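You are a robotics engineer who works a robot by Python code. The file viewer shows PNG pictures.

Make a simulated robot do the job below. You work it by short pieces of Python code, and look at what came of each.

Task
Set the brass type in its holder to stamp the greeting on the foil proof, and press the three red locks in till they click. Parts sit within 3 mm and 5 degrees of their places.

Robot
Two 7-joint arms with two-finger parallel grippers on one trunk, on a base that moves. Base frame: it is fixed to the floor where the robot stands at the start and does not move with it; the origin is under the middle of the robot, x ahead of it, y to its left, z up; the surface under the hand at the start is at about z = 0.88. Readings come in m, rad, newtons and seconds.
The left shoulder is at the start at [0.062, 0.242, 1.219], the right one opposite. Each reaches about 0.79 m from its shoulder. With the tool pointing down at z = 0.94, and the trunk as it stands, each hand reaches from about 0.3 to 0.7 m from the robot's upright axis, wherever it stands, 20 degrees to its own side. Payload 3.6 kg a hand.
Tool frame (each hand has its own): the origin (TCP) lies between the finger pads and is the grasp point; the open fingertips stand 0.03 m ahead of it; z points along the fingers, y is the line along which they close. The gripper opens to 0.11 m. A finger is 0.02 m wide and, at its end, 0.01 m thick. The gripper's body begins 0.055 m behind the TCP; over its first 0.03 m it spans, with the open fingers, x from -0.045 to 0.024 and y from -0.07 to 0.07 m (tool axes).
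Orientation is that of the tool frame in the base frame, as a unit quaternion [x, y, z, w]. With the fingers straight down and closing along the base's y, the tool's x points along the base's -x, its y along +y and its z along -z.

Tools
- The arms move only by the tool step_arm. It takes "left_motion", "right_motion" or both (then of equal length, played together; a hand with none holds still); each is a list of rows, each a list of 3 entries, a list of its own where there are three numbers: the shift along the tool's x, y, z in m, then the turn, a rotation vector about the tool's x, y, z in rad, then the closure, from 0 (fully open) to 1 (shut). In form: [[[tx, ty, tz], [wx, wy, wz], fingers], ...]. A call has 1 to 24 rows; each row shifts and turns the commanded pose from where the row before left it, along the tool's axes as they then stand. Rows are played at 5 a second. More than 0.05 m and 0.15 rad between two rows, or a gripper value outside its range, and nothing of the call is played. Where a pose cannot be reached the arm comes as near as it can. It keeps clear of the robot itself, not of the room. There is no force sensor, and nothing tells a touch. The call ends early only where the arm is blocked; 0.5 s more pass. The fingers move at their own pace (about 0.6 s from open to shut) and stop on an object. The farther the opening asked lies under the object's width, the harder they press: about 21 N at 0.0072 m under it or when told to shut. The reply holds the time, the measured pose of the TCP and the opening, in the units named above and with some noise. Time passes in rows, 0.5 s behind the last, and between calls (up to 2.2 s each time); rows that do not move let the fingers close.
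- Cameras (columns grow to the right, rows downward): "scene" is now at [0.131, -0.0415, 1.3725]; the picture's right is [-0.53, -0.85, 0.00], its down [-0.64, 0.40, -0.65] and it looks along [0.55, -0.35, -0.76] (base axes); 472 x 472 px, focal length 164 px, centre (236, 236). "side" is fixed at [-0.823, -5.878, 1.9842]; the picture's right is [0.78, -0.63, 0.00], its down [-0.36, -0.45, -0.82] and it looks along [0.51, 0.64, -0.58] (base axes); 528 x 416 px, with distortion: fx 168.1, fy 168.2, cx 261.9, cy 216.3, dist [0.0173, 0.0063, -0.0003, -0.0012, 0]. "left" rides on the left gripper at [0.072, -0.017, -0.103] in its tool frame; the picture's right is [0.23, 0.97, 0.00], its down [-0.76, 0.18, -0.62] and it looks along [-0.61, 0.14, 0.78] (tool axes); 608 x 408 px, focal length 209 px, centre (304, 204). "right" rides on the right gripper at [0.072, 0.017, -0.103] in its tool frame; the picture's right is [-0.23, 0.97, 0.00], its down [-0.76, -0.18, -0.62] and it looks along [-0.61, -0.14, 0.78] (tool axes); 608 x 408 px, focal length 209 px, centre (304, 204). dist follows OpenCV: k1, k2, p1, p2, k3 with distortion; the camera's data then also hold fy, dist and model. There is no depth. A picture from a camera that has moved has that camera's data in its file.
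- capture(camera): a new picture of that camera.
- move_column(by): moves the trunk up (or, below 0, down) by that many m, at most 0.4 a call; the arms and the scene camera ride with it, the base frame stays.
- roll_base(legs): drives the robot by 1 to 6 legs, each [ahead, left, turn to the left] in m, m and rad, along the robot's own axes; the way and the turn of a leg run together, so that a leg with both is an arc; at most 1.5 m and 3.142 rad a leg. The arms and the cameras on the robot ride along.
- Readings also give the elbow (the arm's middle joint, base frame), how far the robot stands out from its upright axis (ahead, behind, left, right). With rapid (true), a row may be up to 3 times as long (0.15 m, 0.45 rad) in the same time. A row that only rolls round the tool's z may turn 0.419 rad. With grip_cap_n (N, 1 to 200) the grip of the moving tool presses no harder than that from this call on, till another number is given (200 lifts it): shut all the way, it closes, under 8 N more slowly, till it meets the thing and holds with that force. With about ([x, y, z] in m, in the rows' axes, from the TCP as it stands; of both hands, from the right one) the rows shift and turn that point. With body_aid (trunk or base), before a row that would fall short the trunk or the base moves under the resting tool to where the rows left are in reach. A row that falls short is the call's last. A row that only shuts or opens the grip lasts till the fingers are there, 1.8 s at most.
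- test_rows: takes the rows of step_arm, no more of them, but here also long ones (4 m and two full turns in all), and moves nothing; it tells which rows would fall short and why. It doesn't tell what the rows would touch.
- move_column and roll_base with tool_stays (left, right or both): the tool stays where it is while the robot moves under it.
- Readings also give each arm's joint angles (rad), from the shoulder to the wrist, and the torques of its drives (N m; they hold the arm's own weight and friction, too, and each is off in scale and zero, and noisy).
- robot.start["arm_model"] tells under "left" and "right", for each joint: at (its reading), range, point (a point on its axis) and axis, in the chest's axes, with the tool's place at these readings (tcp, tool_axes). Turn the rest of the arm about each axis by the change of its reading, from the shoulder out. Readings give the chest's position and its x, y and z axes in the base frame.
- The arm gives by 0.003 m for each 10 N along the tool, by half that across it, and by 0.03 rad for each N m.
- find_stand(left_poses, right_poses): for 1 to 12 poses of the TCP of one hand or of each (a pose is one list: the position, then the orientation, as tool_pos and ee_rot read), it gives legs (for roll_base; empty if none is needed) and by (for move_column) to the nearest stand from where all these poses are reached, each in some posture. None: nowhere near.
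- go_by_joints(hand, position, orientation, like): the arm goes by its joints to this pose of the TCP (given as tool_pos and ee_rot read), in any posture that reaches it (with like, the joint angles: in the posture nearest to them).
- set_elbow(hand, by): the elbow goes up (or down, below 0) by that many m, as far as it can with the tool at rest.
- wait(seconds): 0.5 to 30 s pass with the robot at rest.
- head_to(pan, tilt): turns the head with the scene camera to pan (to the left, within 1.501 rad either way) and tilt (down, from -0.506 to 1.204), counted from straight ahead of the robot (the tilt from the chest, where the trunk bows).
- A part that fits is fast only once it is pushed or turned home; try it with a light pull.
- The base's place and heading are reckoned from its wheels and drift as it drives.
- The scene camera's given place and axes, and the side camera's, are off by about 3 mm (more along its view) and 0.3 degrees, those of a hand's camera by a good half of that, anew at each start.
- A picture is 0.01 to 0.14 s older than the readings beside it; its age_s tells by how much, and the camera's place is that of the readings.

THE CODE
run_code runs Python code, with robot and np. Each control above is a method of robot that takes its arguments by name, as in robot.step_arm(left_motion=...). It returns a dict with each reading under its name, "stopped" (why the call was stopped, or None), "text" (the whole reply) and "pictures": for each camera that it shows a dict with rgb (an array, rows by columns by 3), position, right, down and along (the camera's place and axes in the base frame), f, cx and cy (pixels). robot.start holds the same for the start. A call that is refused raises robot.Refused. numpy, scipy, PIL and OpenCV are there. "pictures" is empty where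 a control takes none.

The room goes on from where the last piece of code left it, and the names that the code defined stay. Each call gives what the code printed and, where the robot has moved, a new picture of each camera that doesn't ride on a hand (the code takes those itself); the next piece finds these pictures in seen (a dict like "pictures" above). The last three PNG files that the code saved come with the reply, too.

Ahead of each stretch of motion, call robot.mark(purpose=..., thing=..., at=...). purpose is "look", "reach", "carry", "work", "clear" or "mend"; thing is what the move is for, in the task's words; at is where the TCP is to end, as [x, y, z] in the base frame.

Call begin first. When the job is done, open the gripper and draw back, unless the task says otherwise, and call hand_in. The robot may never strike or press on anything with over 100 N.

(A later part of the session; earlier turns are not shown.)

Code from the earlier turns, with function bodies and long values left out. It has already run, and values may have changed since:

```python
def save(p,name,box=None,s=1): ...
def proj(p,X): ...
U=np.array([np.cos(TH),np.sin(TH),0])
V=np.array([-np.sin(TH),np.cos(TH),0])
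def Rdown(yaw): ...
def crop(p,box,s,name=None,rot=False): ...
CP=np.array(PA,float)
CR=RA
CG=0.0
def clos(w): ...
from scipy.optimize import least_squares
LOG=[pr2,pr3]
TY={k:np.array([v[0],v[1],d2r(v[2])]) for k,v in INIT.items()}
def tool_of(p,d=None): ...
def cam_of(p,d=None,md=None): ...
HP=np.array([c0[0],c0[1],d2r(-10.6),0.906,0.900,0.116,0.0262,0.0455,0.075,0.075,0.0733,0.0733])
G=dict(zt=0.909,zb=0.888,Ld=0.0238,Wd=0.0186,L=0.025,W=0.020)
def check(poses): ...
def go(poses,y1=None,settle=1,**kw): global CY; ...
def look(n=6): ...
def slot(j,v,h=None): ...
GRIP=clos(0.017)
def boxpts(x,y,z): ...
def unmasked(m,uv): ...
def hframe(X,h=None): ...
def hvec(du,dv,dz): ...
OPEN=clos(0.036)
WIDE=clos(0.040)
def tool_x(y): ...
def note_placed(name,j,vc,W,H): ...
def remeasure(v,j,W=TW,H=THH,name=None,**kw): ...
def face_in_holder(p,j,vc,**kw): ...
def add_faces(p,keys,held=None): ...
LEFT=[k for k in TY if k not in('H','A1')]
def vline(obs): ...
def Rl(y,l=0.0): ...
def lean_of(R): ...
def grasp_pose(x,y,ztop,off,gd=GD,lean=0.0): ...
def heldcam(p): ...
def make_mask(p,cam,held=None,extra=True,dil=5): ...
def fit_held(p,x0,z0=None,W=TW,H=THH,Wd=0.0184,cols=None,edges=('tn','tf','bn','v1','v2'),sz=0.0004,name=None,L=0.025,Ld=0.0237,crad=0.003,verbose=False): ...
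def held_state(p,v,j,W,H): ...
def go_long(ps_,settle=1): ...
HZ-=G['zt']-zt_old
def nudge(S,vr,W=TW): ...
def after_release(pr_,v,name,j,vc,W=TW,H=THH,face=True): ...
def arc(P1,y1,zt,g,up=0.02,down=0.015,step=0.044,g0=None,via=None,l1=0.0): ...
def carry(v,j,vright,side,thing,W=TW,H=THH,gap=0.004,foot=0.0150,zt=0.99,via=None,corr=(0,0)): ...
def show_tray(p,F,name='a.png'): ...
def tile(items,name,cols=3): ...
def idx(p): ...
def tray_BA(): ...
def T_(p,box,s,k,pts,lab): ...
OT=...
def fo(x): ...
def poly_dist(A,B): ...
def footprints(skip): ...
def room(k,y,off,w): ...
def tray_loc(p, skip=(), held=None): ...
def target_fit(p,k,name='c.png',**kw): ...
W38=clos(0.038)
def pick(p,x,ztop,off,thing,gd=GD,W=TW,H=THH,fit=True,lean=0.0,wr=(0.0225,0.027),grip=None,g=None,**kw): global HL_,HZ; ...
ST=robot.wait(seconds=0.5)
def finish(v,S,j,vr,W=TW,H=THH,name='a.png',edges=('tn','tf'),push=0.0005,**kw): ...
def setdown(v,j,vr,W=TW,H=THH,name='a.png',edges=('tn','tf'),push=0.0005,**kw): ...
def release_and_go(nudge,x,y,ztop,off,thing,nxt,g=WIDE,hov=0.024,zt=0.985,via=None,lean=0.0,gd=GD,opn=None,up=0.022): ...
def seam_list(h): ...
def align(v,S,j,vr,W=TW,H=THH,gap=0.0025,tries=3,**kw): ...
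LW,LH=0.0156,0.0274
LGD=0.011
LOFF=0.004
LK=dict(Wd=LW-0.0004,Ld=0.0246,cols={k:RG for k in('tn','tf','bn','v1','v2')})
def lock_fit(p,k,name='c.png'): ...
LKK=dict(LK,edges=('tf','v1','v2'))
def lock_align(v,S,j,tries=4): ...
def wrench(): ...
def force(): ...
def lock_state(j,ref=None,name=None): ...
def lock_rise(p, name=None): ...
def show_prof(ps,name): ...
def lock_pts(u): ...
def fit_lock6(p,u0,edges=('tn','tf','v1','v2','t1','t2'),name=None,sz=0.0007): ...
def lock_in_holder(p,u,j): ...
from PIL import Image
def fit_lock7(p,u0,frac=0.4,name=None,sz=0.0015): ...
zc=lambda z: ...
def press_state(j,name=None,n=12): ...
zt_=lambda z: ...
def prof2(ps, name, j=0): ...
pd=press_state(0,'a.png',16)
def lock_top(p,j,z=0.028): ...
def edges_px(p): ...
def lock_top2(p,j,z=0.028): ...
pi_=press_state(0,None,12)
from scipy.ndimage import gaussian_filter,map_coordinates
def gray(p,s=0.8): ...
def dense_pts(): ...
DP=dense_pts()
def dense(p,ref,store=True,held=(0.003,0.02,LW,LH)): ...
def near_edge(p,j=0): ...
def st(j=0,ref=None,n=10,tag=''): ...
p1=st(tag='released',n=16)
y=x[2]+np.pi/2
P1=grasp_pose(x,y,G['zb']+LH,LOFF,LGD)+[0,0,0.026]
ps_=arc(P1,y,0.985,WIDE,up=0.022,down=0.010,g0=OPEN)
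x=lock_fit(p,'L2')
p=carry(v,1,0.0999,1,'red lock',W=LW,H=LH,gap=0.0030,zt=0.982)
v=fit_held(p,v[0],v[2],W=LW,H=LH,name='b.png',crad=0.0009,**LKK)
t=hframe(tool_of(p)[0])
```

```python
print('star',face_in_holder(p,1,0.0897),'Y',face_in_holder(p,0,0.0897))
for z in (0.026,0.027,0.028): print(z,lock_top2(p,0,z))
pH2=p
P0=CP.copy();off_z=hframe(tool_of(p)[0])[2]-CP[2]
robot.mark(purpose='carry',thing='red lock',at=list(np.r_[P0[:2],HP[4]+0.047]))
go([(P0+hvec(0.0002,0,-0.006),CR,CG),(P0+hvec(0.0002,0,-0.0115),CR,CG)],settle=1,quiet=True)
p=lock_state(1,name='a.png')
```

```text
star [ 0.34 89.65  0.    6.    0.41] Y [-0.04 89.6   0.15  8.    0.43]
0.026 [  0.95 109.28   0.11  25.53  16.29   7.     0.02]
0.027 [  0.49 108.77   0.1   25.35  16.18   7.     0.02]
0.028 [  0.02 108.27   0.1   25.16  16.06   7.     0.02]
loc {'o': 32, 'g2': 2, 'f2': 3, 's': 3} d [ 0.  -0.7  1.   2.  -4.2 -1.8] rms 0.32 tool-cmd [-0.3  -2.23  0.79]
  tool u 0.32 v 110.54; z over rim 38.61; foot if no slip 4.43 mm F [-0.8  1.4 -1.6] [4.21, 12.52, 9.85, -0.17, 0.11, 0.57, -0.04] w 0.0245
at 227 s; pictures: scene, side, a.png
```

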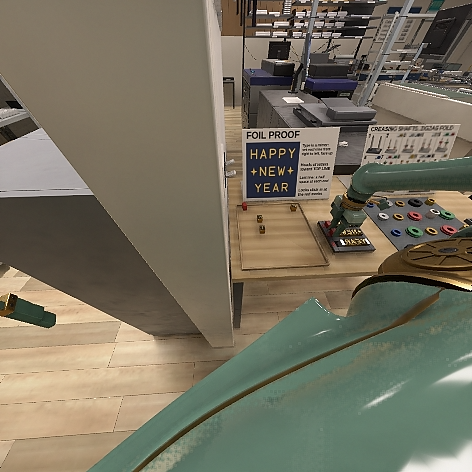

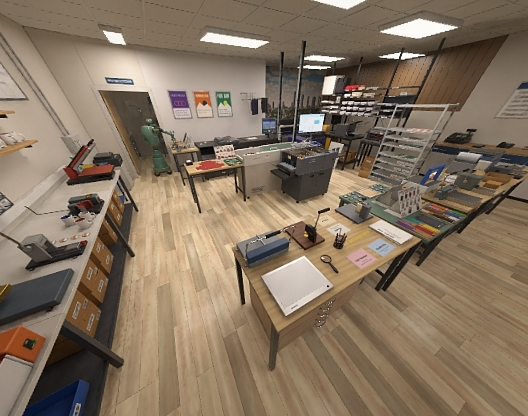

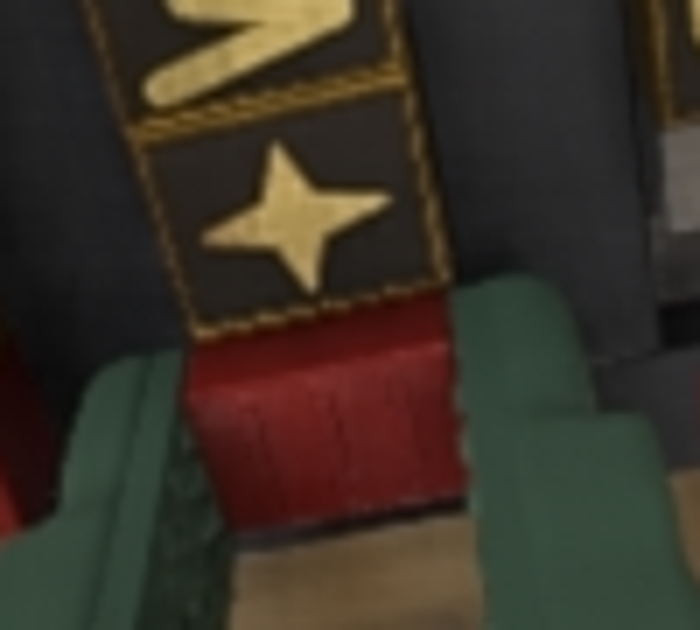

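```python
def dense(p,ref,store=True,held=(0.003,0.02,LW,LH)):
    cr=cam_of(ref);ur=proj(cr,DP);c0=cam_of(p);u0_=proj(c0,DP)
    ins=lambda a:(a[:,0]>6)&(a[:,0]<602)&(a[:,1]>6)&(a[:,1]<400)
    ok=ins(ur)&ins(u0_);ok[ok]=unmasked(make_mask(ref,cr,held,extra=False),ur[ok])&unmasked(make_mask(p,c0,held,extra=False),u0_[ok])
    X=DP[ok];sm=lambda q,a:map_coordinates(gray(q),[a[:,1]-0.5,a[:,0]-0.5],order=3,prefilter=False)
    I0=sm(ref,ur[ok])
    f=lambda x:np.r_[(sm(p,proj(cam_of(p,x[:6]),X))*(1+x[6])+x[7]*100-I0)/30,x[:3]/0.003,x[3:6]/0.01]
    r=least_squares(f,np.r_[p.get('d',np.zeros(6)),0,0],loss='soft_l1',f_scale=0.3,x_scale=[1e-3]*3+[3e-3]*3+[.05,.05],jac='3-point')
    if store: p['d']=r.x[:6]
    return len(X),round(float(np.sqrt(np.mean(r.fun[:len(X)]**2))*30),1)
print(dense(p,pd),np.round((hframe(tool_of(p)[0])-[0,0,HP[4]])*1e3,2),near_edge(p,1));r2=p
P0=CP.copy()
robot.mark(purpose='work',thing='red lock',at=list(zc(0.045)))
go([(zc(0.0445),CR,CG),(zc(0.041),CR,CG),(zc(0.0372),CR,CG)],settle=0,quiet=True)
Q=[st(1,r2,tag='press')]
```

```text
(8826, 14.3) [ -0.38 110.71  48.96] 105.08
press (10467, 3.6) tool [ -0.89 110.53  45.85] tool-cmd [-1.09 -2.25  8.65] edge 103.36 F [  5.2   4.9 -30.9] w 0.0241
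at 228 s; pictures: scene, side
```

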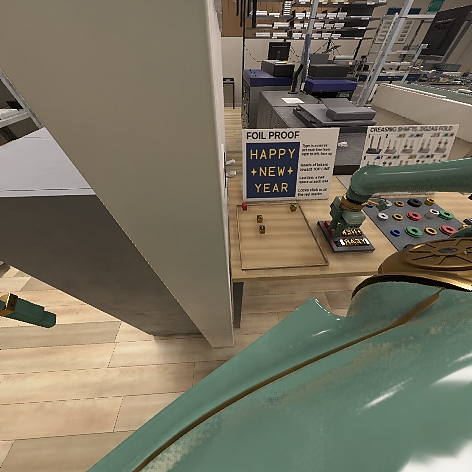

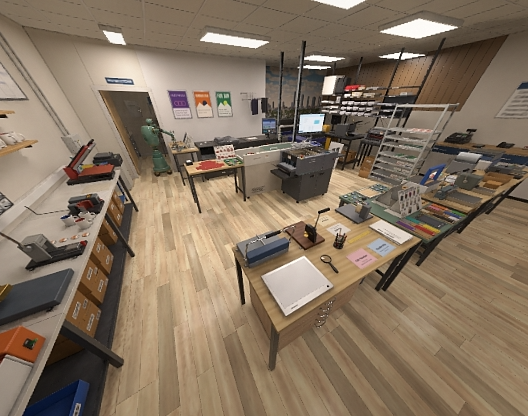

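```python
z0=hframe(tool_of(Q[-1])[0])[2]-HP[4]
go([(zc(z0-0.004),CR,CG),(zc(z0-0.0004),CR,CG),(zc(z0+0.0006),CR,CG),(zc(z0+0.0012),CR,CG)],settle=0,quiet=True)
Q.append(st(1,r2,tag='pull'))
```

```text
pull (10464, 3.7) tool [ -0.8  110.47  45.81] tool-cmd [-1.   -2.32 -1.25] edge 103.28 F [4.1 1.4 1.6] w 0.0241
at 229 s; pictures: scene, side
```

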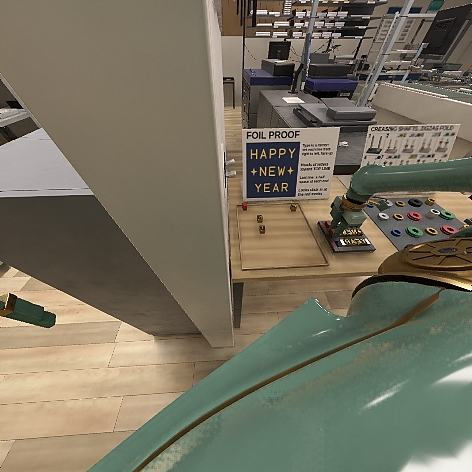

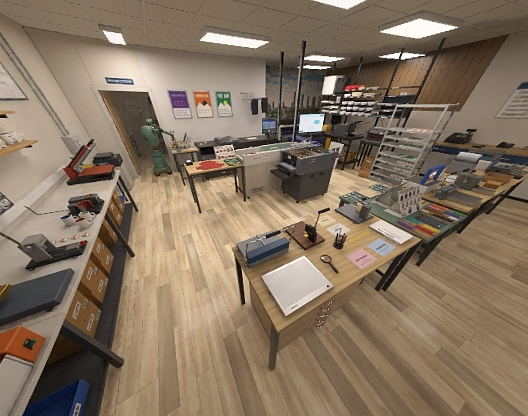

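```python
O34=clos(0.034)
Pn=CP+[0,0,-0.0018]
robot.mark(purpose='clear',thing='red lock',at=list(Pn))
go([(Pn,CR,CG),(Pn,CR,CG),(Pn,CR,O34)],settle=0,quiet=True)
p2=st(1,r2,tag='released',n=16);print(lock_top2(p2,1),lock_top2(p2,0))
crop(p2,(190,90,400,215),6,'a.png')
# clearance of the next grasp from the wall and the card
x=OT['L3'].copy();x[:2]=[0.6936,-0.1771];y=x[2]+np.pi/2
Pg=grasp_pose(x,y,G['zb']+LH,LOFF,LGD);R_=Rdown(y)
print(U,V)
for nm,pts in [('body',boxpts([-0.045,0.024],[-0.07,0.07],[-0.055,-0.085])),('body58',boxpts([-0.045,0.024],[-0.058,0.058],[-0.055,-0.085])),('fing',boxpts([-0.012,0.012],[-0.038,0.038],[0.03,-0.055])),('cam',boxpts([0.03,0.10],[-0.01,0.045],[-0.09,-0.125]))]:
    Xw=Pg+R_.apply(pts);uu=Xw[:,:2]@np.array(U)[:2];vv_=Xw[:,:2]@np.array(V)[:2]
    print(nm,'card gap',round(float(np.min(0.765+0.245*(Xw[:,2]-0.882)-uu)),4),'wall gap',round(float(0.035-vv_.max()),4))
```

```text
released (10159, 4.2) tool [ -0.09 111.98  45.44] tool-cmd [-0.29 -0.81  0.18] edge 103.34 F [-0.4 -0.2 -1.7] w 0.0344
[ -0.52 108.37  -1.02  25.28  16.42   8.     0.07] [ -0.7  108.29   0.55  25.02  16.     7.     0.13]
[ 0.9826 -0.1857  0.    ] [0.1857 0.9826 0.    ]
body card gap 0.0034 wall gap 0.0151
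body58 card gap 0.015 wall gap 0.0182
fing card gap 0.0165 wall gap 0.0552
cam card gap 0.0508 wall gap 0.1029
at 230 s; pictures: scene, side, a.png
```

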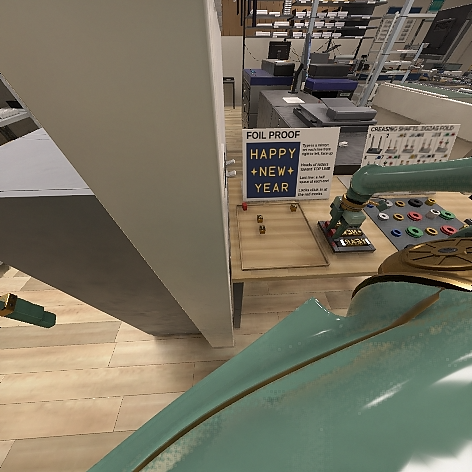

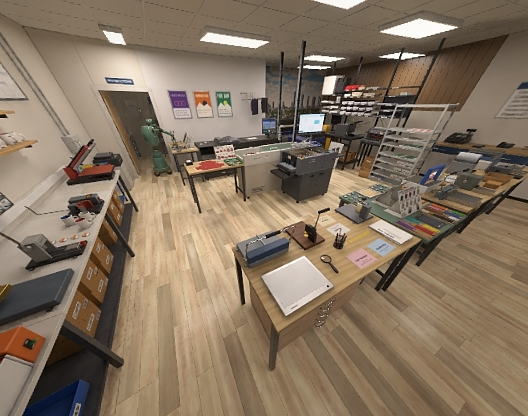

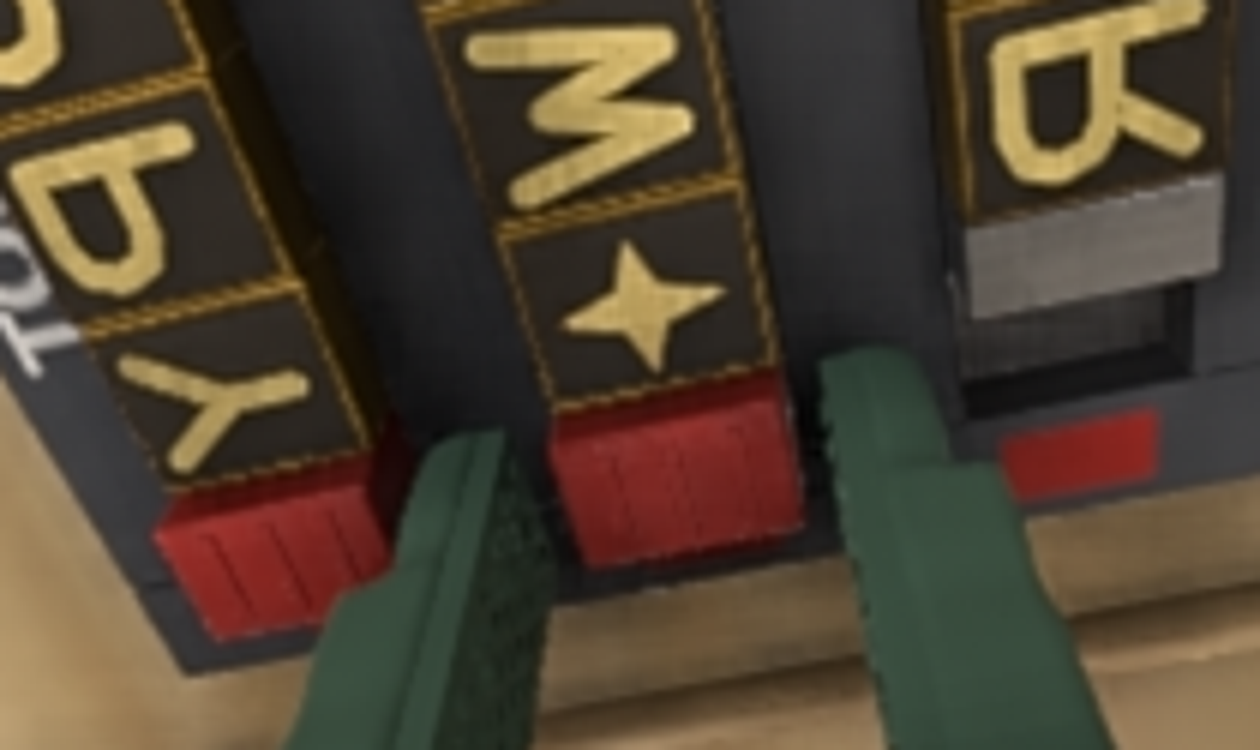

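```python
note_placed('L2',1,0.1084,LW,0.028)
OT['L3']=x
P1=Pg+[0,0,0.026]
ps_=arc(P1,y,0.985,W38,up=0.022,down=0.012,g0=O34)
t=check(ps_+[(Pg,Rdown(y),W38)]);print(len(ps_),t);assert t.startswith('every')
robot.mark(purpose='reach',thing='red lock',at=list(P1))
go_long(ps_,settle=1)
p=look(8);x=lock_fit(p,'L3')
Image.fromarray(np.clip(p['rgb'],0,255).astype(np.uint8)).resize((1216,816),Image.LANCZOS).save('a.png');print(ST['right_elbow'])
```

```text
12 every row is in reach
t 232.8 stop None cmd [ 0.6933 -0.1731  0.9573] err mm [ 3.3  0.2 -0. ] rot [ 0.    -0.003  0.004] w 0.0385 q [ 1.29  0.6  -0.89  0.88  1.73 -2.07 -0.48]
tray loc ['K'] [-0.8 -0.1  0.3 -0.3  0.8 -0.1]
[ 0.6934 -0.1773  0.0521  0.0251  0.0163] [ 0.6936 -0.1771  0.0686] 7 0.055742320654882584
[0.4275, -0.2787, 1.1291]
at 233 s; pictures: scene, side, c.png, a.png
```

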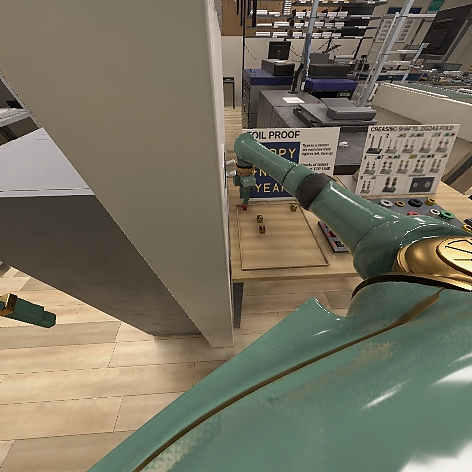

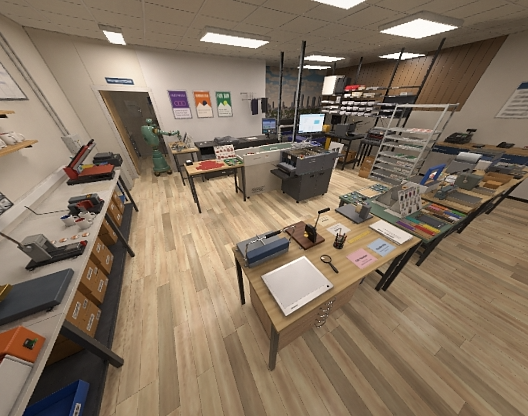

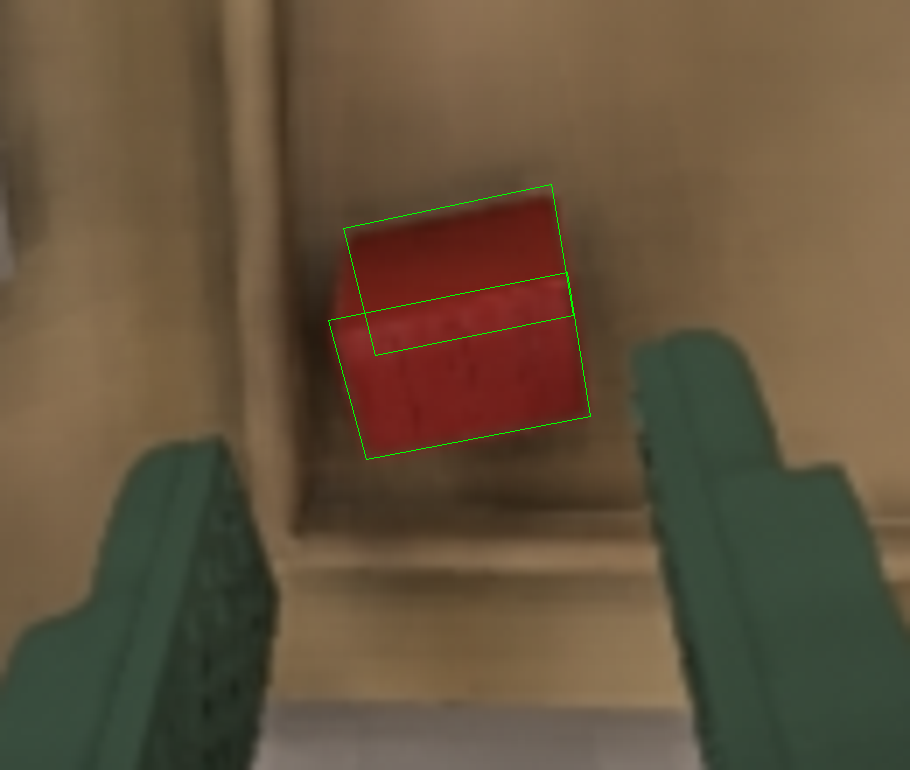

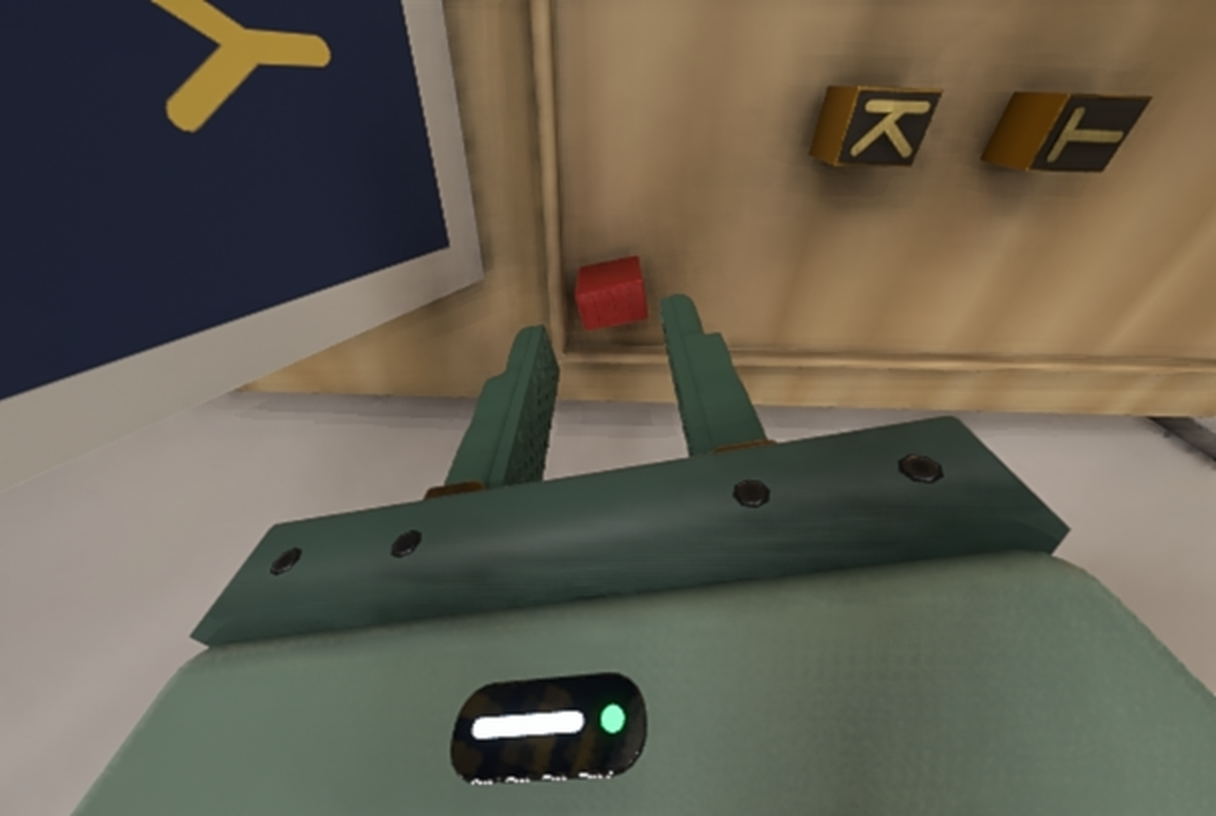

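```python
q,v=pick(p,x,G['zb']+LH,LOFF,'red lock',gd=LGD,W=LW,H=LH,name='c.png',**LK)
print(HZ,ST['right_grip_width']);LEFTO=[]
p=carry(v,2,0.0999,1,'red lock',W=LW,H=LH,gap=0.0034,zt=0.982)
v=fit_held(p,v[0],v[2],W=LW,H=LH,name='b.png',crad=0.0009,**LKK);S=held_state(p,v,2,LW,LH)
t=hframe(tool_of(p)[0]);print((t-[-HP[7],0,HP[4]])*1e3)
crop(p,(130,90,400,215),5,'a.png')
```

```text
t 234.7 stop None cmd [ 0.6906 -0.1733  0.9311] err mm [ 1.5 -0.1 -0.7] rot [ 0.001 -0.001  0.002] w 0.0248 q [ 1.23  0.6  -0.89  0.9   1.69 -2.   -0.49]
held mm [ 2.89  0.01 17.07] deg [0.1 0.1] tf-0.0 tf-0.0 bn0.0 bn-0.0 v10.1 v2-0.1
0.01715146175828841 0.0248
t 237.9 stop None cmd [ 0.4033 -0.4403  0.9528] err mm [ 0.7 -2.   2.2] rot [-0.001  0.002  0.004] w 0.0244 q [ 0.82  1.99 -1.26  2.05  1.96 -1.16 -0.66]
loc {'o': 32, 's': 1} d [ 0.9  0.2  0.7  4.  -1.5 -2.8] rms 0.4 tool-cmd [ 1.44 -1.75  2.66]
held mm [ 3.27  0.03 17.09] deg [0.1 0.1] tf0.1 tf-0.1 v10.1 v2-0.1
  line 2 du 1.73 (foot 1.74); right side top 101.54 foot 101.60; over floor 17.63 mm; yaw -0.04 deg
[  1.7482 112.5434  62.1342]
at 238 s; pictures: scene, side, c.png, b.png, a.png
```

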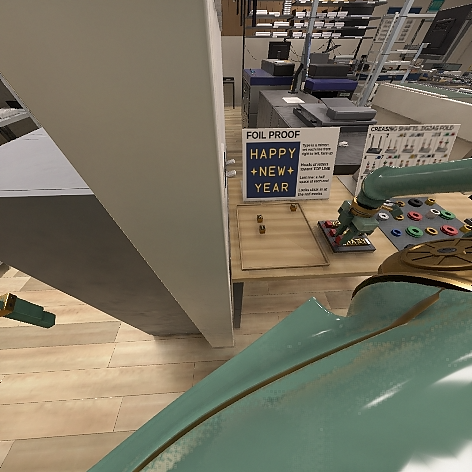

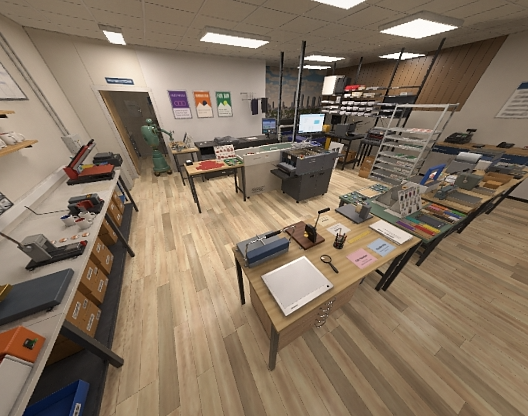

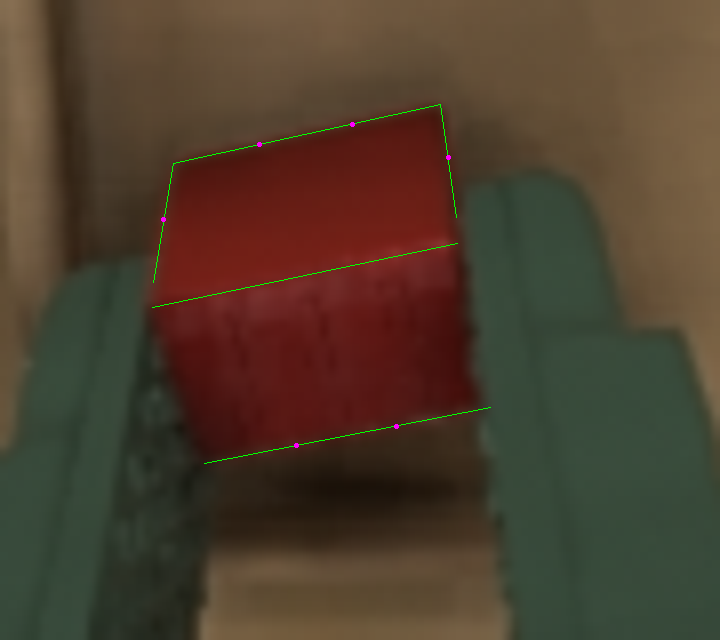

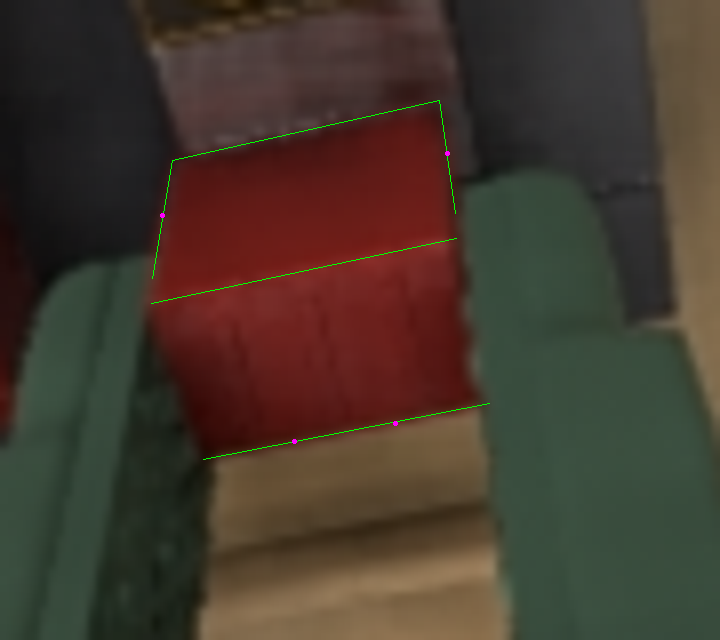

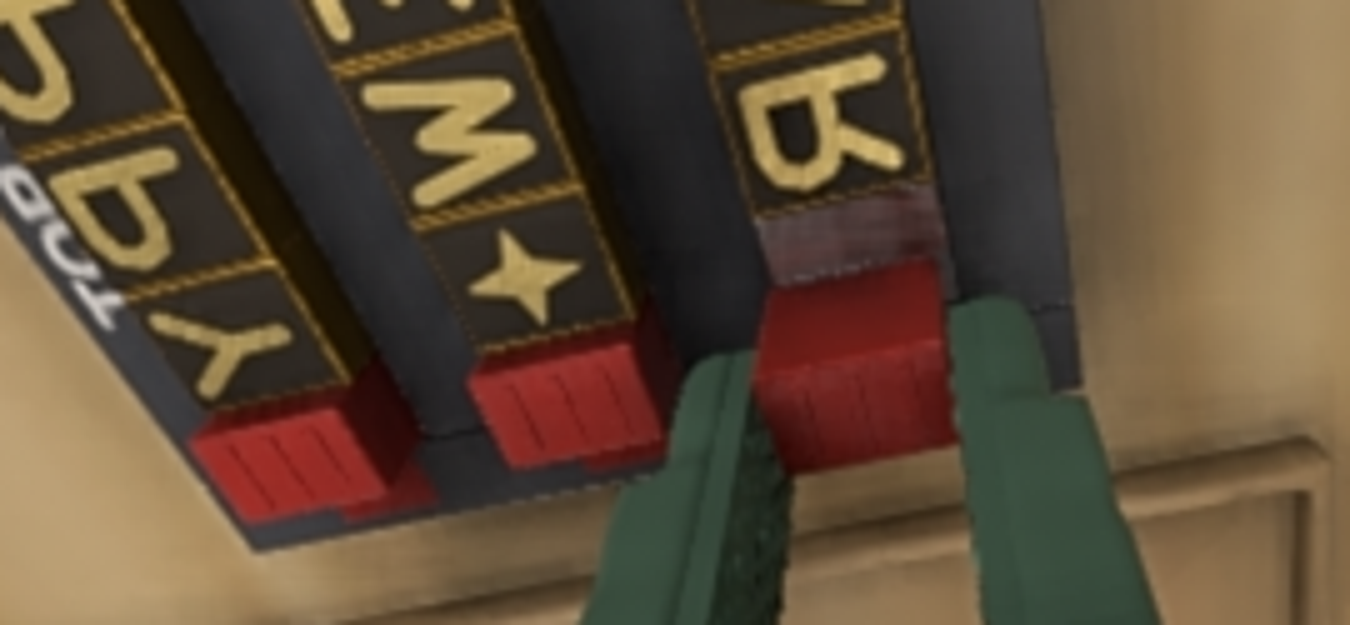

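```python
print(force(),'R',face_in_holder(p,2,0.0797))
for j in (0,1):
    for z in (0.027,0.028,0.029): print(j,z,lock_top2(p,j,z))
pH3=p
go([(CP+hvec(-0.0016,-0.0009,-0.0042),CR,CG)],settle=1,quiet=True)
p,v,S=remeasure(v,2,LW,LH,name='a.png',**LKK);print(force(),'R',face_in_holder(p,2,0.0797))
```

```text
[-4.  -0.9 -2.2] R [ 0.13 79.87 -0.35  8.    0.5 ]
0 0.027 [  0.79 108.89  -0.48  25.2   16.13   8.     0.06]
0 0.028 [  0.01 108.41  -0.48  25.01  16.02   8.     0.06]
0 0.029 [ -0.76 107.93  -0.48  24.83  15.9    8.     0.06]
1 0.027 [  0.77 108.94   1.19  25.49  16.06   8.     0.08]
1 0.028 [  0.33 108.46   1.19  25.3   15.94   8.     0.08]
1 0.029 [ -0.12 107.98   1.19  25.12  15.83   8.     0.08]
loc {'o': 21} d [ 1.2  0.2  1.3  3.2 -3.4 -3. ] rms 0.21 tool-cmd [ 2.78 -1.6   2.85]
held mm [ 3.24  0.02 17.08] deg [0.1 0.1] tf0.1 tf-0.1 v10.1 v2-0.1
  line 2 du 1.46 (foot 1.48); right side top 101.05 foot 101.08; over floor 13.64 mm; yaw 0.01 deg
[-4.3 -0.9 -3. ] R [ 1.1  80.03 -0.11  6.    0.39]
at 238 s; pictures: scene, side, a.png
```

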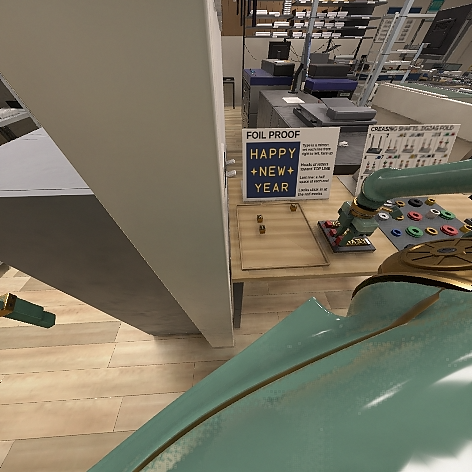

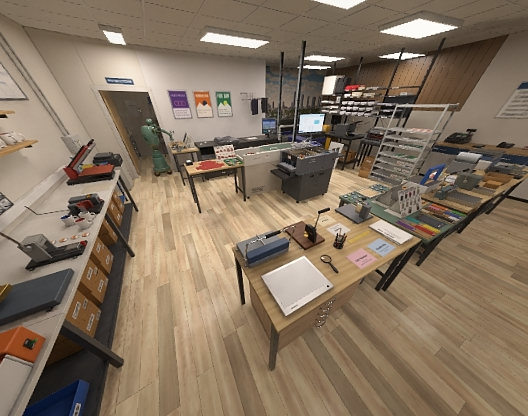

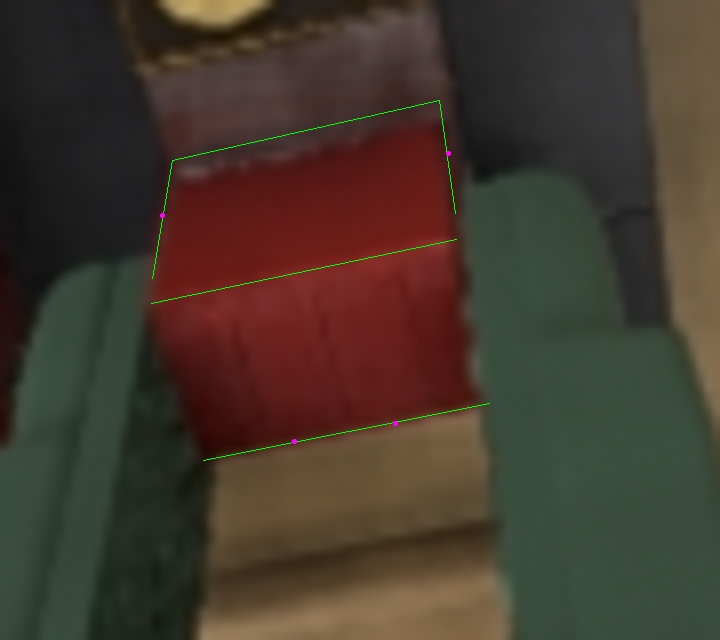

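```python
print(dense(p,pH3));S=held_state(p,v,2,LW,LH);print('R',face_in_holder(p,2,0.0797),'star',face_in_holder(p,1,0.0897),'Y',face_in_holder(p,0,0.0897))
print('pH3: R',face_in_holder(pH3,2,0.0797),'star',face_in_holder(pH3,1,0.0897),'Y',face_in_holder(pH3,0,0.0897))
print('pH2: R',face_in_holder(pH2,2,0.0797),'pd: R',face_in_holder(pd,2,0.0797))
t=hframe(tool_of(p)[0]);c=hframe(p['cmd'][0]);print((t-[-HP[7],0,HP[4]])*1e3,(t-c)*1e3)
```

```text
(10960, 3.9)
  line 2 du 0.78 (foot 0.78); right side top 100.65 foot 100.68; over floor 14.49 mm; yaw -0.01 deg
R [ 0.09 79.84 -0.89  8.    0.5 ] star [ 0.34 89.76 -1.03  7.    0.43] Y [ 0.12 89.75 -0.01  8.    0.26]
pH3: R [ 0.13 79.87 -0.35  8.    0.5 ] star [ 0.49 89.8   0.1   6.    0.34] Y [ 0.17 89.77  0.03  8.    0.27]
pH2: R [-0.09 80.12  0.41  8.    0.51] pd: R [-0.42 80.11  0.83  8.    0.54]
[  0.7933 111.6453  58.9775] [ 2.3933 -1.441   3.7028]
at 238 s; pictures: none, as the robot has not moved
```

```python
for i,q in enumerate(LOG):
    t=hframe(tool_of(q)[0]);c=hframe(q['cmd'][0])
    if abs(t[0]+HP[7])<0.006 and 0<t[1]<0.12:
        r=hframe(q['te'][0])
        print(i,np.round((t-[-HP[7],0,HP[4]])*1e3,1),'tool-cmd',np.round((t-c)*1e3,1),'reading-cmd',np.round((r-c)*1e3,1),q['st']['right_joint torques'],q['st']['right_joint angles'][1:4])
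```

```text
67 [-1.5  8.5 56.9] tool-cmd [-1.5 -0.6  0.3] reading-cmd [-0.9 -0.5  0.6] [0.37, 13.73, 8.78, -1.41, -0.13, 0.03, -0.06] [2.056, -1.445, 1.787]
68 [-1.5  8.9 55.4] tool-cmd [-2.2  0.6  1.2] reading-cmd [-1.1 -0.4  1.1] [1.22, 13.76, 8.38, -1.73, -0.14, 0.14, -0.07] [2.053, -1.45, 1.782]
69 [-0.2  7.4 55.3] tool-cmd [-1.5  0.3  1.9] reading-cmd [-0.8 -0.4  1.8] [1.29, 13.44, 8.68, -1.71, -0.1, 0.03, -0.06] [2.049, -1.45, 1.773]
70 [-0.5  5.7 41.7] tool-cmd [-1.6  1.3  2. ] reading-cmd [-0.7  1.4  1.5] [1.12, 13.55, 9.22, -2.86, -0.46, 0.67, -0.03] [2.025, -1.492, 1.752]
71 [ 0.8  2.5 42. ] tool-cmd [-0.3 -1.3  2.3] reading-cmd [ 1.5 -1.1  1.7] [0.3, 14.2, 8.53, -1.3, -0.14, 0.14, -0.07] [2.023, -1.494, 1.744]
74 [ 1.5 26.7 57.4] tool-cmd [1.5 0.2 0.8] reading-cmd [ 0.2 -0.8  0.4] [1.48, 15.41, 8.73, -1.39, -0.06, 0.05, -0.08] [2.056, -1.384, 1.836]
75 [-0.1 25.5 55.1] tool-cmd [0.7 1.  1.6] reading-cmd [0.8 1.3 0.4] [1.87, 14.39, 8.45, -1.79, -0.03, -0.02, -0.1] [2.053, -1.395, 1.833]
76 [ 0.8 22.5 42.2] tool-cmd [1.3 1.8 2.4] reading-cmd [0.8 1.2 1.7] [1.26, 15.55, 6.93, -3.35, -0.62, -0.29, -0.15] [2.025, -1.428, 1.799]
77 [ 1.  19.9 40.4] tool-cmd [1.5 0.  1.2] reading-cmd [ 0.8 -0.8  0.3] [1.05, 14.89, 7.76, -1.24, -0.12, 0.2, -0.04] [2.021, -1.426, 1.798]
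80 [ 0.3 45.5 55.5] tool-cmd [ 0.3 -1.8 -1. ] reading-cmd [ 0.8 -2.6 -0.5] [1.32, 11.41, 9.68, -1.23, -0.02, -0.1, -0.11] [2.028, -1.468, 1.883]
81 [ 0.7 45.5 55.8] tool-cmd [ 1.1 -2.   0.4] reading-cmd [ 1.4 -2.7  0.8] [1.28, 11.41, 9.31, -0.96, -0.09, 0.0, -0.09] [2.028, -1.468, 1.883]
82 [ 0.2 46.6 54. ] tool-cmd [ 1.3 -1.1  0. ] reading-cmd [ 1.4 -1.2 -0.5] [1.83, 11.61, 9.21, -1.04, -0.03, -0.06, -0.11] [2.025, -1.471, 1.887]
83 [-0.9 44.1 42.1] tool-cmd [0.5 0.4 0.7] reading-cmd [1.  0.1 2.4] [0.24, 11.75, 6.71, -0.92, 0.03, -0.84, -0.14] [2.018, -1.517, 1.88]
84 [-2.8 41.5 41.3] tool-cmd [-1.4 -0.8  0.4] reading-cmd [-0.4  0.   0.9] [0.45, 10.77, 8.77, -1.2, -0.12, 0.12, -0.06] [2.019, -1.524, 1.873]
87 [ 1.  65.4 57.1] tool-cmd [ 1.  -2.4  1.1] reading-cmd [ 1.1 -2.1  2.3] [1.23, 12.35, 9.64, -0.61, -0.12, -0.08, -0.06] [2.021, -1.435, 1.937]
88 [-0.3 66.5 54.5] tool-cmd [ 1.  -1.8  1.7] reading-cmd [ 1.3 -2.1  2.1] [1.49, 11.75, 9.2, -0.63, -0.09, 0.05, -0.06] [2.018, -1.443, 1.943]
89 [-0.8 65.4 40.1] tool-cmd [0.7 0.8 0.9] reading-cmd [1.1 1.  2.1] [1.6, 12.42, 7.75, -0.66, -0.2, -0.07, -0.08] [1.995, -1.478, 1.925]
90 [-2.  62.8 39. ] tool-cmd [-0.5  0.3 -0.2] reading-cmd [-0.1 -0.1  0.2] [0.78, 10.97, 8.72, -1.22, -0.1, -0.09, -0.09] [1.998, -1.485, 1.922]
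93 [-0.  87.7 58.3] tool-cmd [-0.  -0.   1.3] reading-cmd [-0.  -0.7  1.6] [2.31, 12.66, 8.95, -1.05, 0.0, -0.05, -0.11] [2.009, -1.374, 1.997]
94 [ 0.5 84.3 42.3] tool-cmd [0.7 0.9 1.9] reading-cmd [-0.1  0.8  0.8] [1.28, 12.58, 8.25, -0.45, -0.09, -0.16, -0.08] [1.986, -1.415, 1.977]
95 [-0.7 82.6 40.3] tool-cmd [-0.4  0.2  0.2] reading-cmd [0.2 0.8 0.6] [1.64, 12.53, 8.72, -0.48, -0.14, 0.05, -0.06] [1.986, -1.419, 1.97]
98 [  1.6 104.3  57.7] tool-cmd [ 1.6 -0.7  0.3] reading-cmd [1.4 0.2 0.9] [2.59, 13.03, 9.17, -0.6, -0.05, -0.07, -0.07] [1.997, -1.307, 2.033]
99 [  0.5 103.2  56.1] tool-cmd [ 1.9 -0.7  0.9] reading-cmd [ 1.  -0.3 -0. ] [2.02, 12.08, 8.65, -0.8, -0.13, 0.08, -0.08] [1.998, -1.318, 2.032]
100 [ -0.2 103.   56.1] tool-cmd [ 1.7 -0.8  1.5] reading-cmd [ 1.9 -0.1  1.4] [2.53, 12.57, 8.82, -0.75, -0.02, -0.04, -0.09] [2.0, -1.318, 2.035]
101 [ -0.4 100.4  44.1] tool-cmd [ 1.5 -0.6  3.1] reading-cmd [ 1.7 -0.3  2.4] [1.4, 11.83, 7.31, -0.53, -0.21, 0.03, -0.05] [1.981, -1.346, 2.016]
102 [ -0.1 100.   40.2] tool-cmd [ 1.8 -0.7  0.5] reading-cmd [ 1.6 -0.   1.2] [2.18, 13.17, 8.52, -0.4, -0.15, 0.08, -0.06] [1.976, -1.353, 2.011]
159 [  1.7 112.5  62.1] tool-cmd [ 1.7 -1.4  2.7] reading-cmd [ 0.9 -1.8  1.9] [2.83, 13.57, 8.69, -0.45, -0.1, 0.03, -0.08] [1.988, -1.257, 2.046]
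160 [  0.8 111.6  59. ] tool-cmd [ 2.4 -1.4  3.7] reading-cmd [ 1.9 -1.4  1.5] [2.37, 13.41, 8.53, -0.37, -0.1, 0.04, -0.06] [1.984, -1.271, 2.044]
at 238 s; pictures: none, as the robot has not moved
```

```python
go([(CP+hvec(-0.0007,0,-0.002),CR,CG)],settle=1,quiet=True)
p=look(10);p['d']=np.zeros(6);dense(p,pH3);print(dense(p,pH3));S=held_state(p,v,2,LW,LH)
t=hframe(tool_of(p)[0]);c=hframe(p['cmd'][0]);print((t-[-HP[7],0,HP[4]])*1e3,(t-c)*1e3,force())
crop(p,(255,105,355,195),8,'a.png')
```

```text
(10944, 5.3)
  line 2 du -0.59 (foot -0.61); right side top 100.79 foot 100.82; over floor 11.21 mm; yaw -0.03 deg
[ -0.5325 111.7798  55.7009] [ 1.7675 -1.3065  2.4262] [-3.2 -0.8 -4.5]
at 239 s; pictures: scene, side, a.png
```

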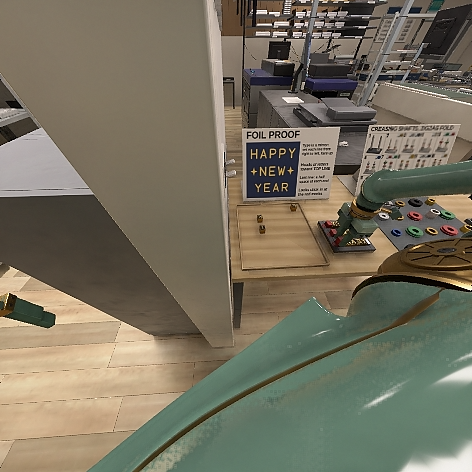

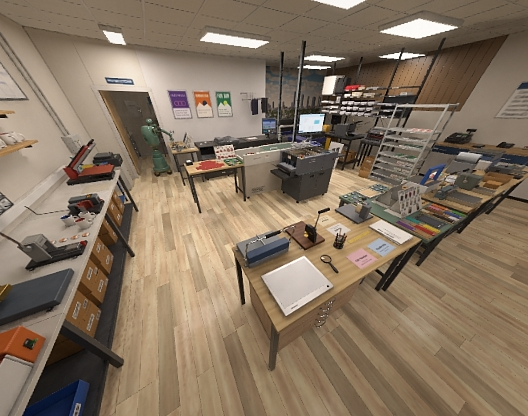

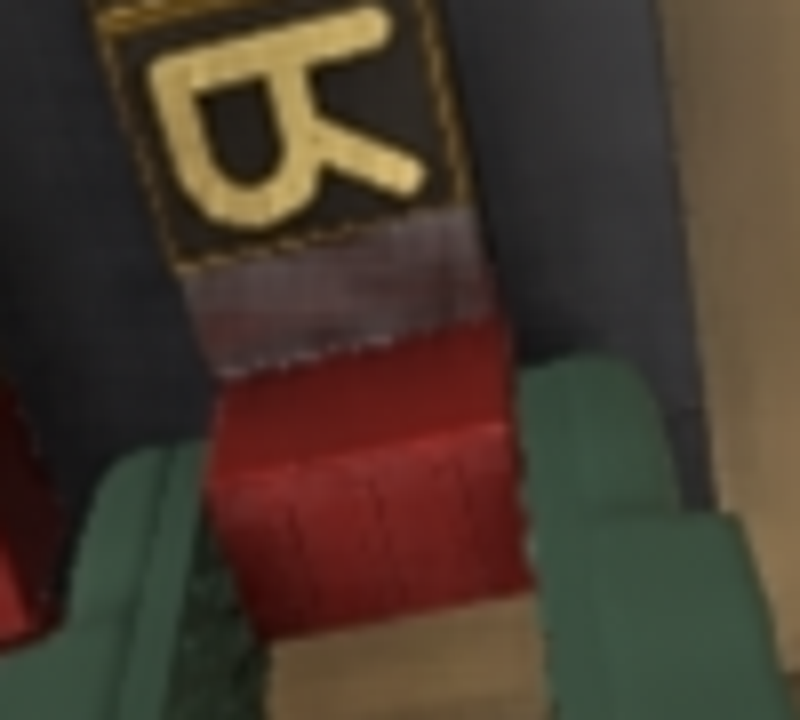

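```python
P0=CP.copy();r3=p
robot.mark(purpose='carry',thing='red lock',at=list(zc(0.048)))
go([(P0+hvec(0.0007,0,-0.0025),CR,CG),(P0+hvec(0.0008,0,-0.0062),CR,CG)],settle=1,quiet=True)
Q=[st(2,r3,tag='in')];crop(Q[-1],(255,105,355,195),8,'a.png')
```

```text
in (10920, 4.9) tool [ -0.1  112.16  49.88] tool-cmd [ 1.4  -0.93  2.8 ] edge 106.32 F [-4.6 -1.  -6. ] w 0.0244
at 240 s; pictures: scene, side, a.png
```

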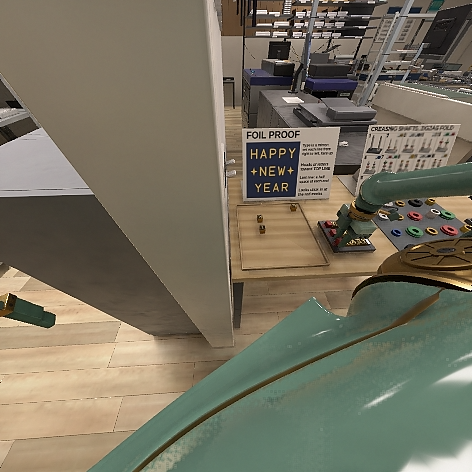

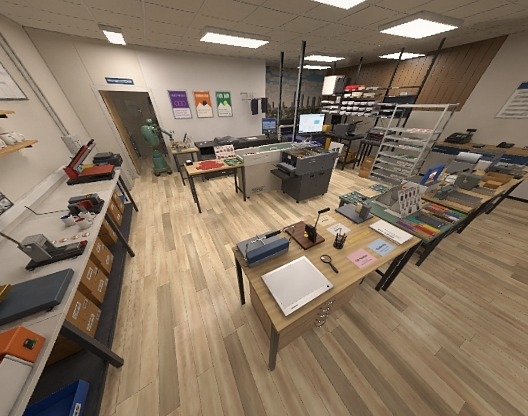

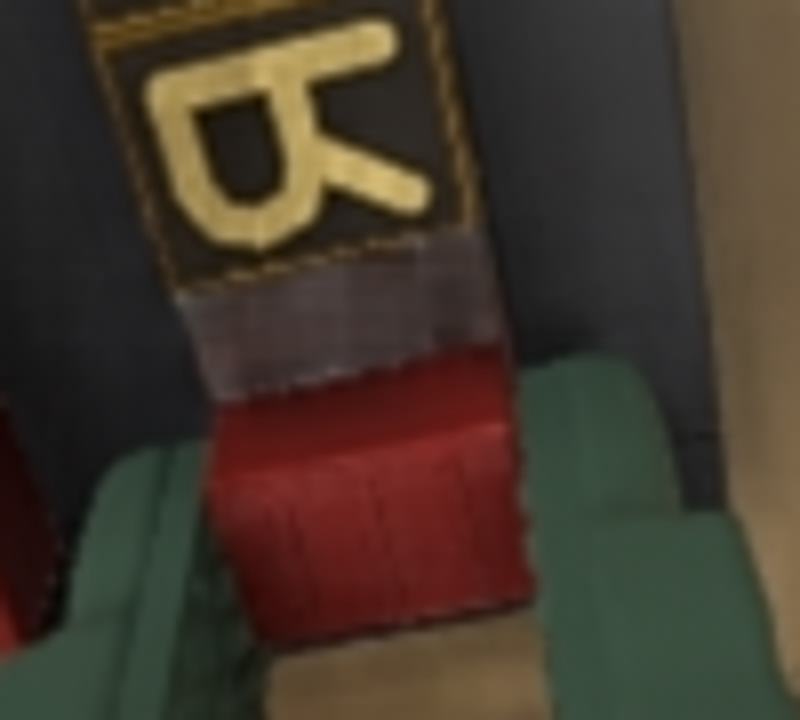

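```python
r3=Q[-1]
robot.mark(purpose='work',thing='red lock',at=list(zc(0.045)))
go([(zc(0.043),CR,CG),(zc(0.039),CR,CG),(zc(0.0354),CR,CG)],settle=0,quiet=True)
Q.append(st(2,r3,tag='press'));crop(Q[-1],(255,105,355,195),8,'a.png')
```

```text
press (10903, 4.5) tool [ -0.02 111.95  44.8 ] tool-cmd [ 1.48 -1.14  9.4 ] edge 103.56 F [ -3.8   1.9 -35. ] w 0.0244
at 241 s; pictures: scene, side, a.png
```

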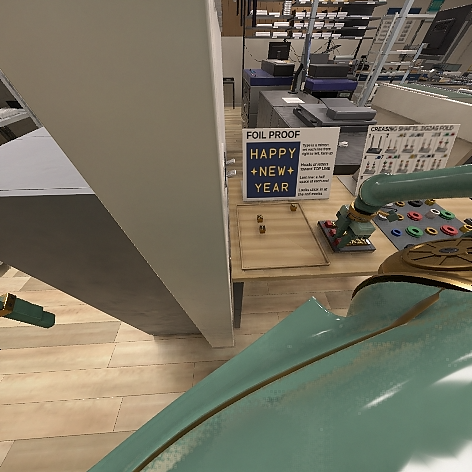

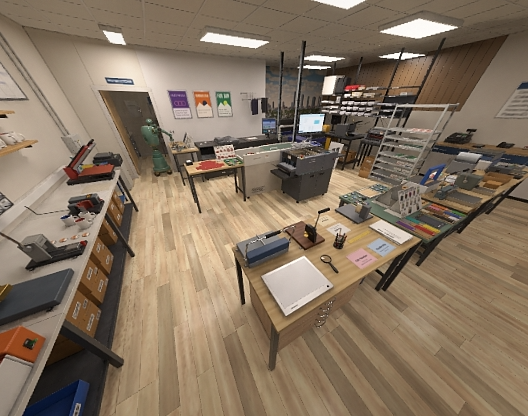

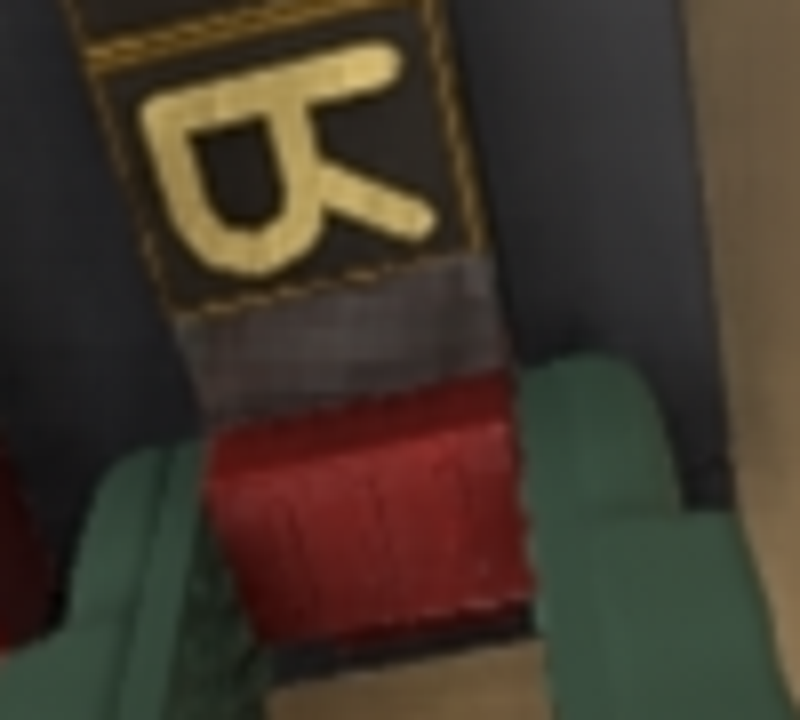

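```python
z0=hframe(tool_of(Q[-1])[0])[2]-HP[4]
go([(zc(z0-0.005),CR,CG),(zc(z0-0.0013),CR,CG),(zc(z0-0.0002),CR,CG),(zc(z0+0.0005),CR,CG)],settle=0,quiet=True)
Q.append(st(2,r3,tag='pull'))
```

```text
pull (10902, 4.4) tool [  0.09 111.92  44.83] tool-cmd [ 1.59 -1.17 -0.47] edge 103.56 F [-10.1   0.9   0.1] w 0.0244
at 242 s; pictures: scene, side
```

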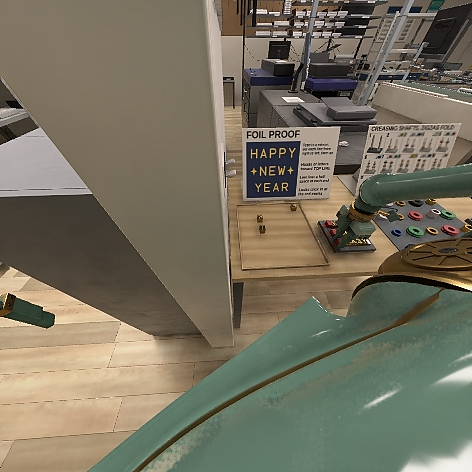

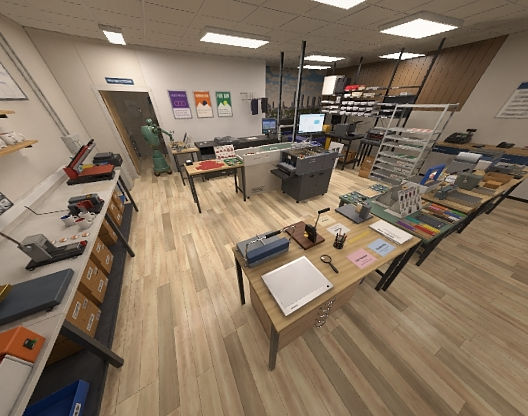

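```python
Pn=CP+[0,0,-0.002]
P1=np.r_[(slot(1,0.082)+hvec(-0.022,0,0))[:2],1.065]
robot.mark(purpose='clear',thing='red lock',at=list(P1))
go([(Pn,CR,CG),(Pn,CR,CG),(Pn,CR,O34)],settle=0,quiet=True)
p3=st(2,r3,tag='released',n=16)
for j in range(3): print(j,lock_top2(p3,j))
crop(p3,(110,90,400,215),5,'a.png')
note_placed('L3',2,0.1084,LW,0.028)
P0=CP.copy()
ps_=[(P0+[0,0,0.022],CR,O34),(P0+[0,0,0.052]+0.2*np.r_[(P1-P0)[:2],0],CR,O34),(P0+[0,0,0.085]+0.55*np.r_[(P1-P0)[:2],0],CR,clos(0.06)),(P1+[0,0,-0.012]-0.12*np.r_[(P1-P0)[:2],0],CR,clos(0.09)),(P1,CR,0.0)]
t=check(ps_);print(t)
if abs(near_edge(p3,2)-103.45)<0.35 and t.startswith('every'):
    go(ps_,settle=1)
    pz=look(16)
    Image.fromarray(np.clip(pz['rgb'],0,255).astype(np.uint8)).resize((1520,1020),Image.LANCZOS).save('b.png')
```

```text
released (10822, 4.6) tool [ -1.35 112.    45.45] tool-cmd [ 0.15 -1.08  2.15] edge 103.56 F [-1.9 -0.8 -5.5] w 0.0342
0 [ -0.54 108.36  -0.77  24.47  16.08   8.     0.08]
1 [  0.23 108.68  -1.31  25.06  16.53   8.     0.22]
2 [  0.35 108.68  -0.57  25.33  16.61   8.     0.07]
every row is in reach
t 244.0 stop None cmd [ 0.4208 -0.4763  1.065 ] err mm [-3.3 -0.3  2.9] rot [-0.003  0.     0.007] w 0.1101 q [ 0.86  2.13 -1.01  1.93  2.34 -1.51 -0.76]
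at 244 s; pictures: scene, side, a.png, b.png
```

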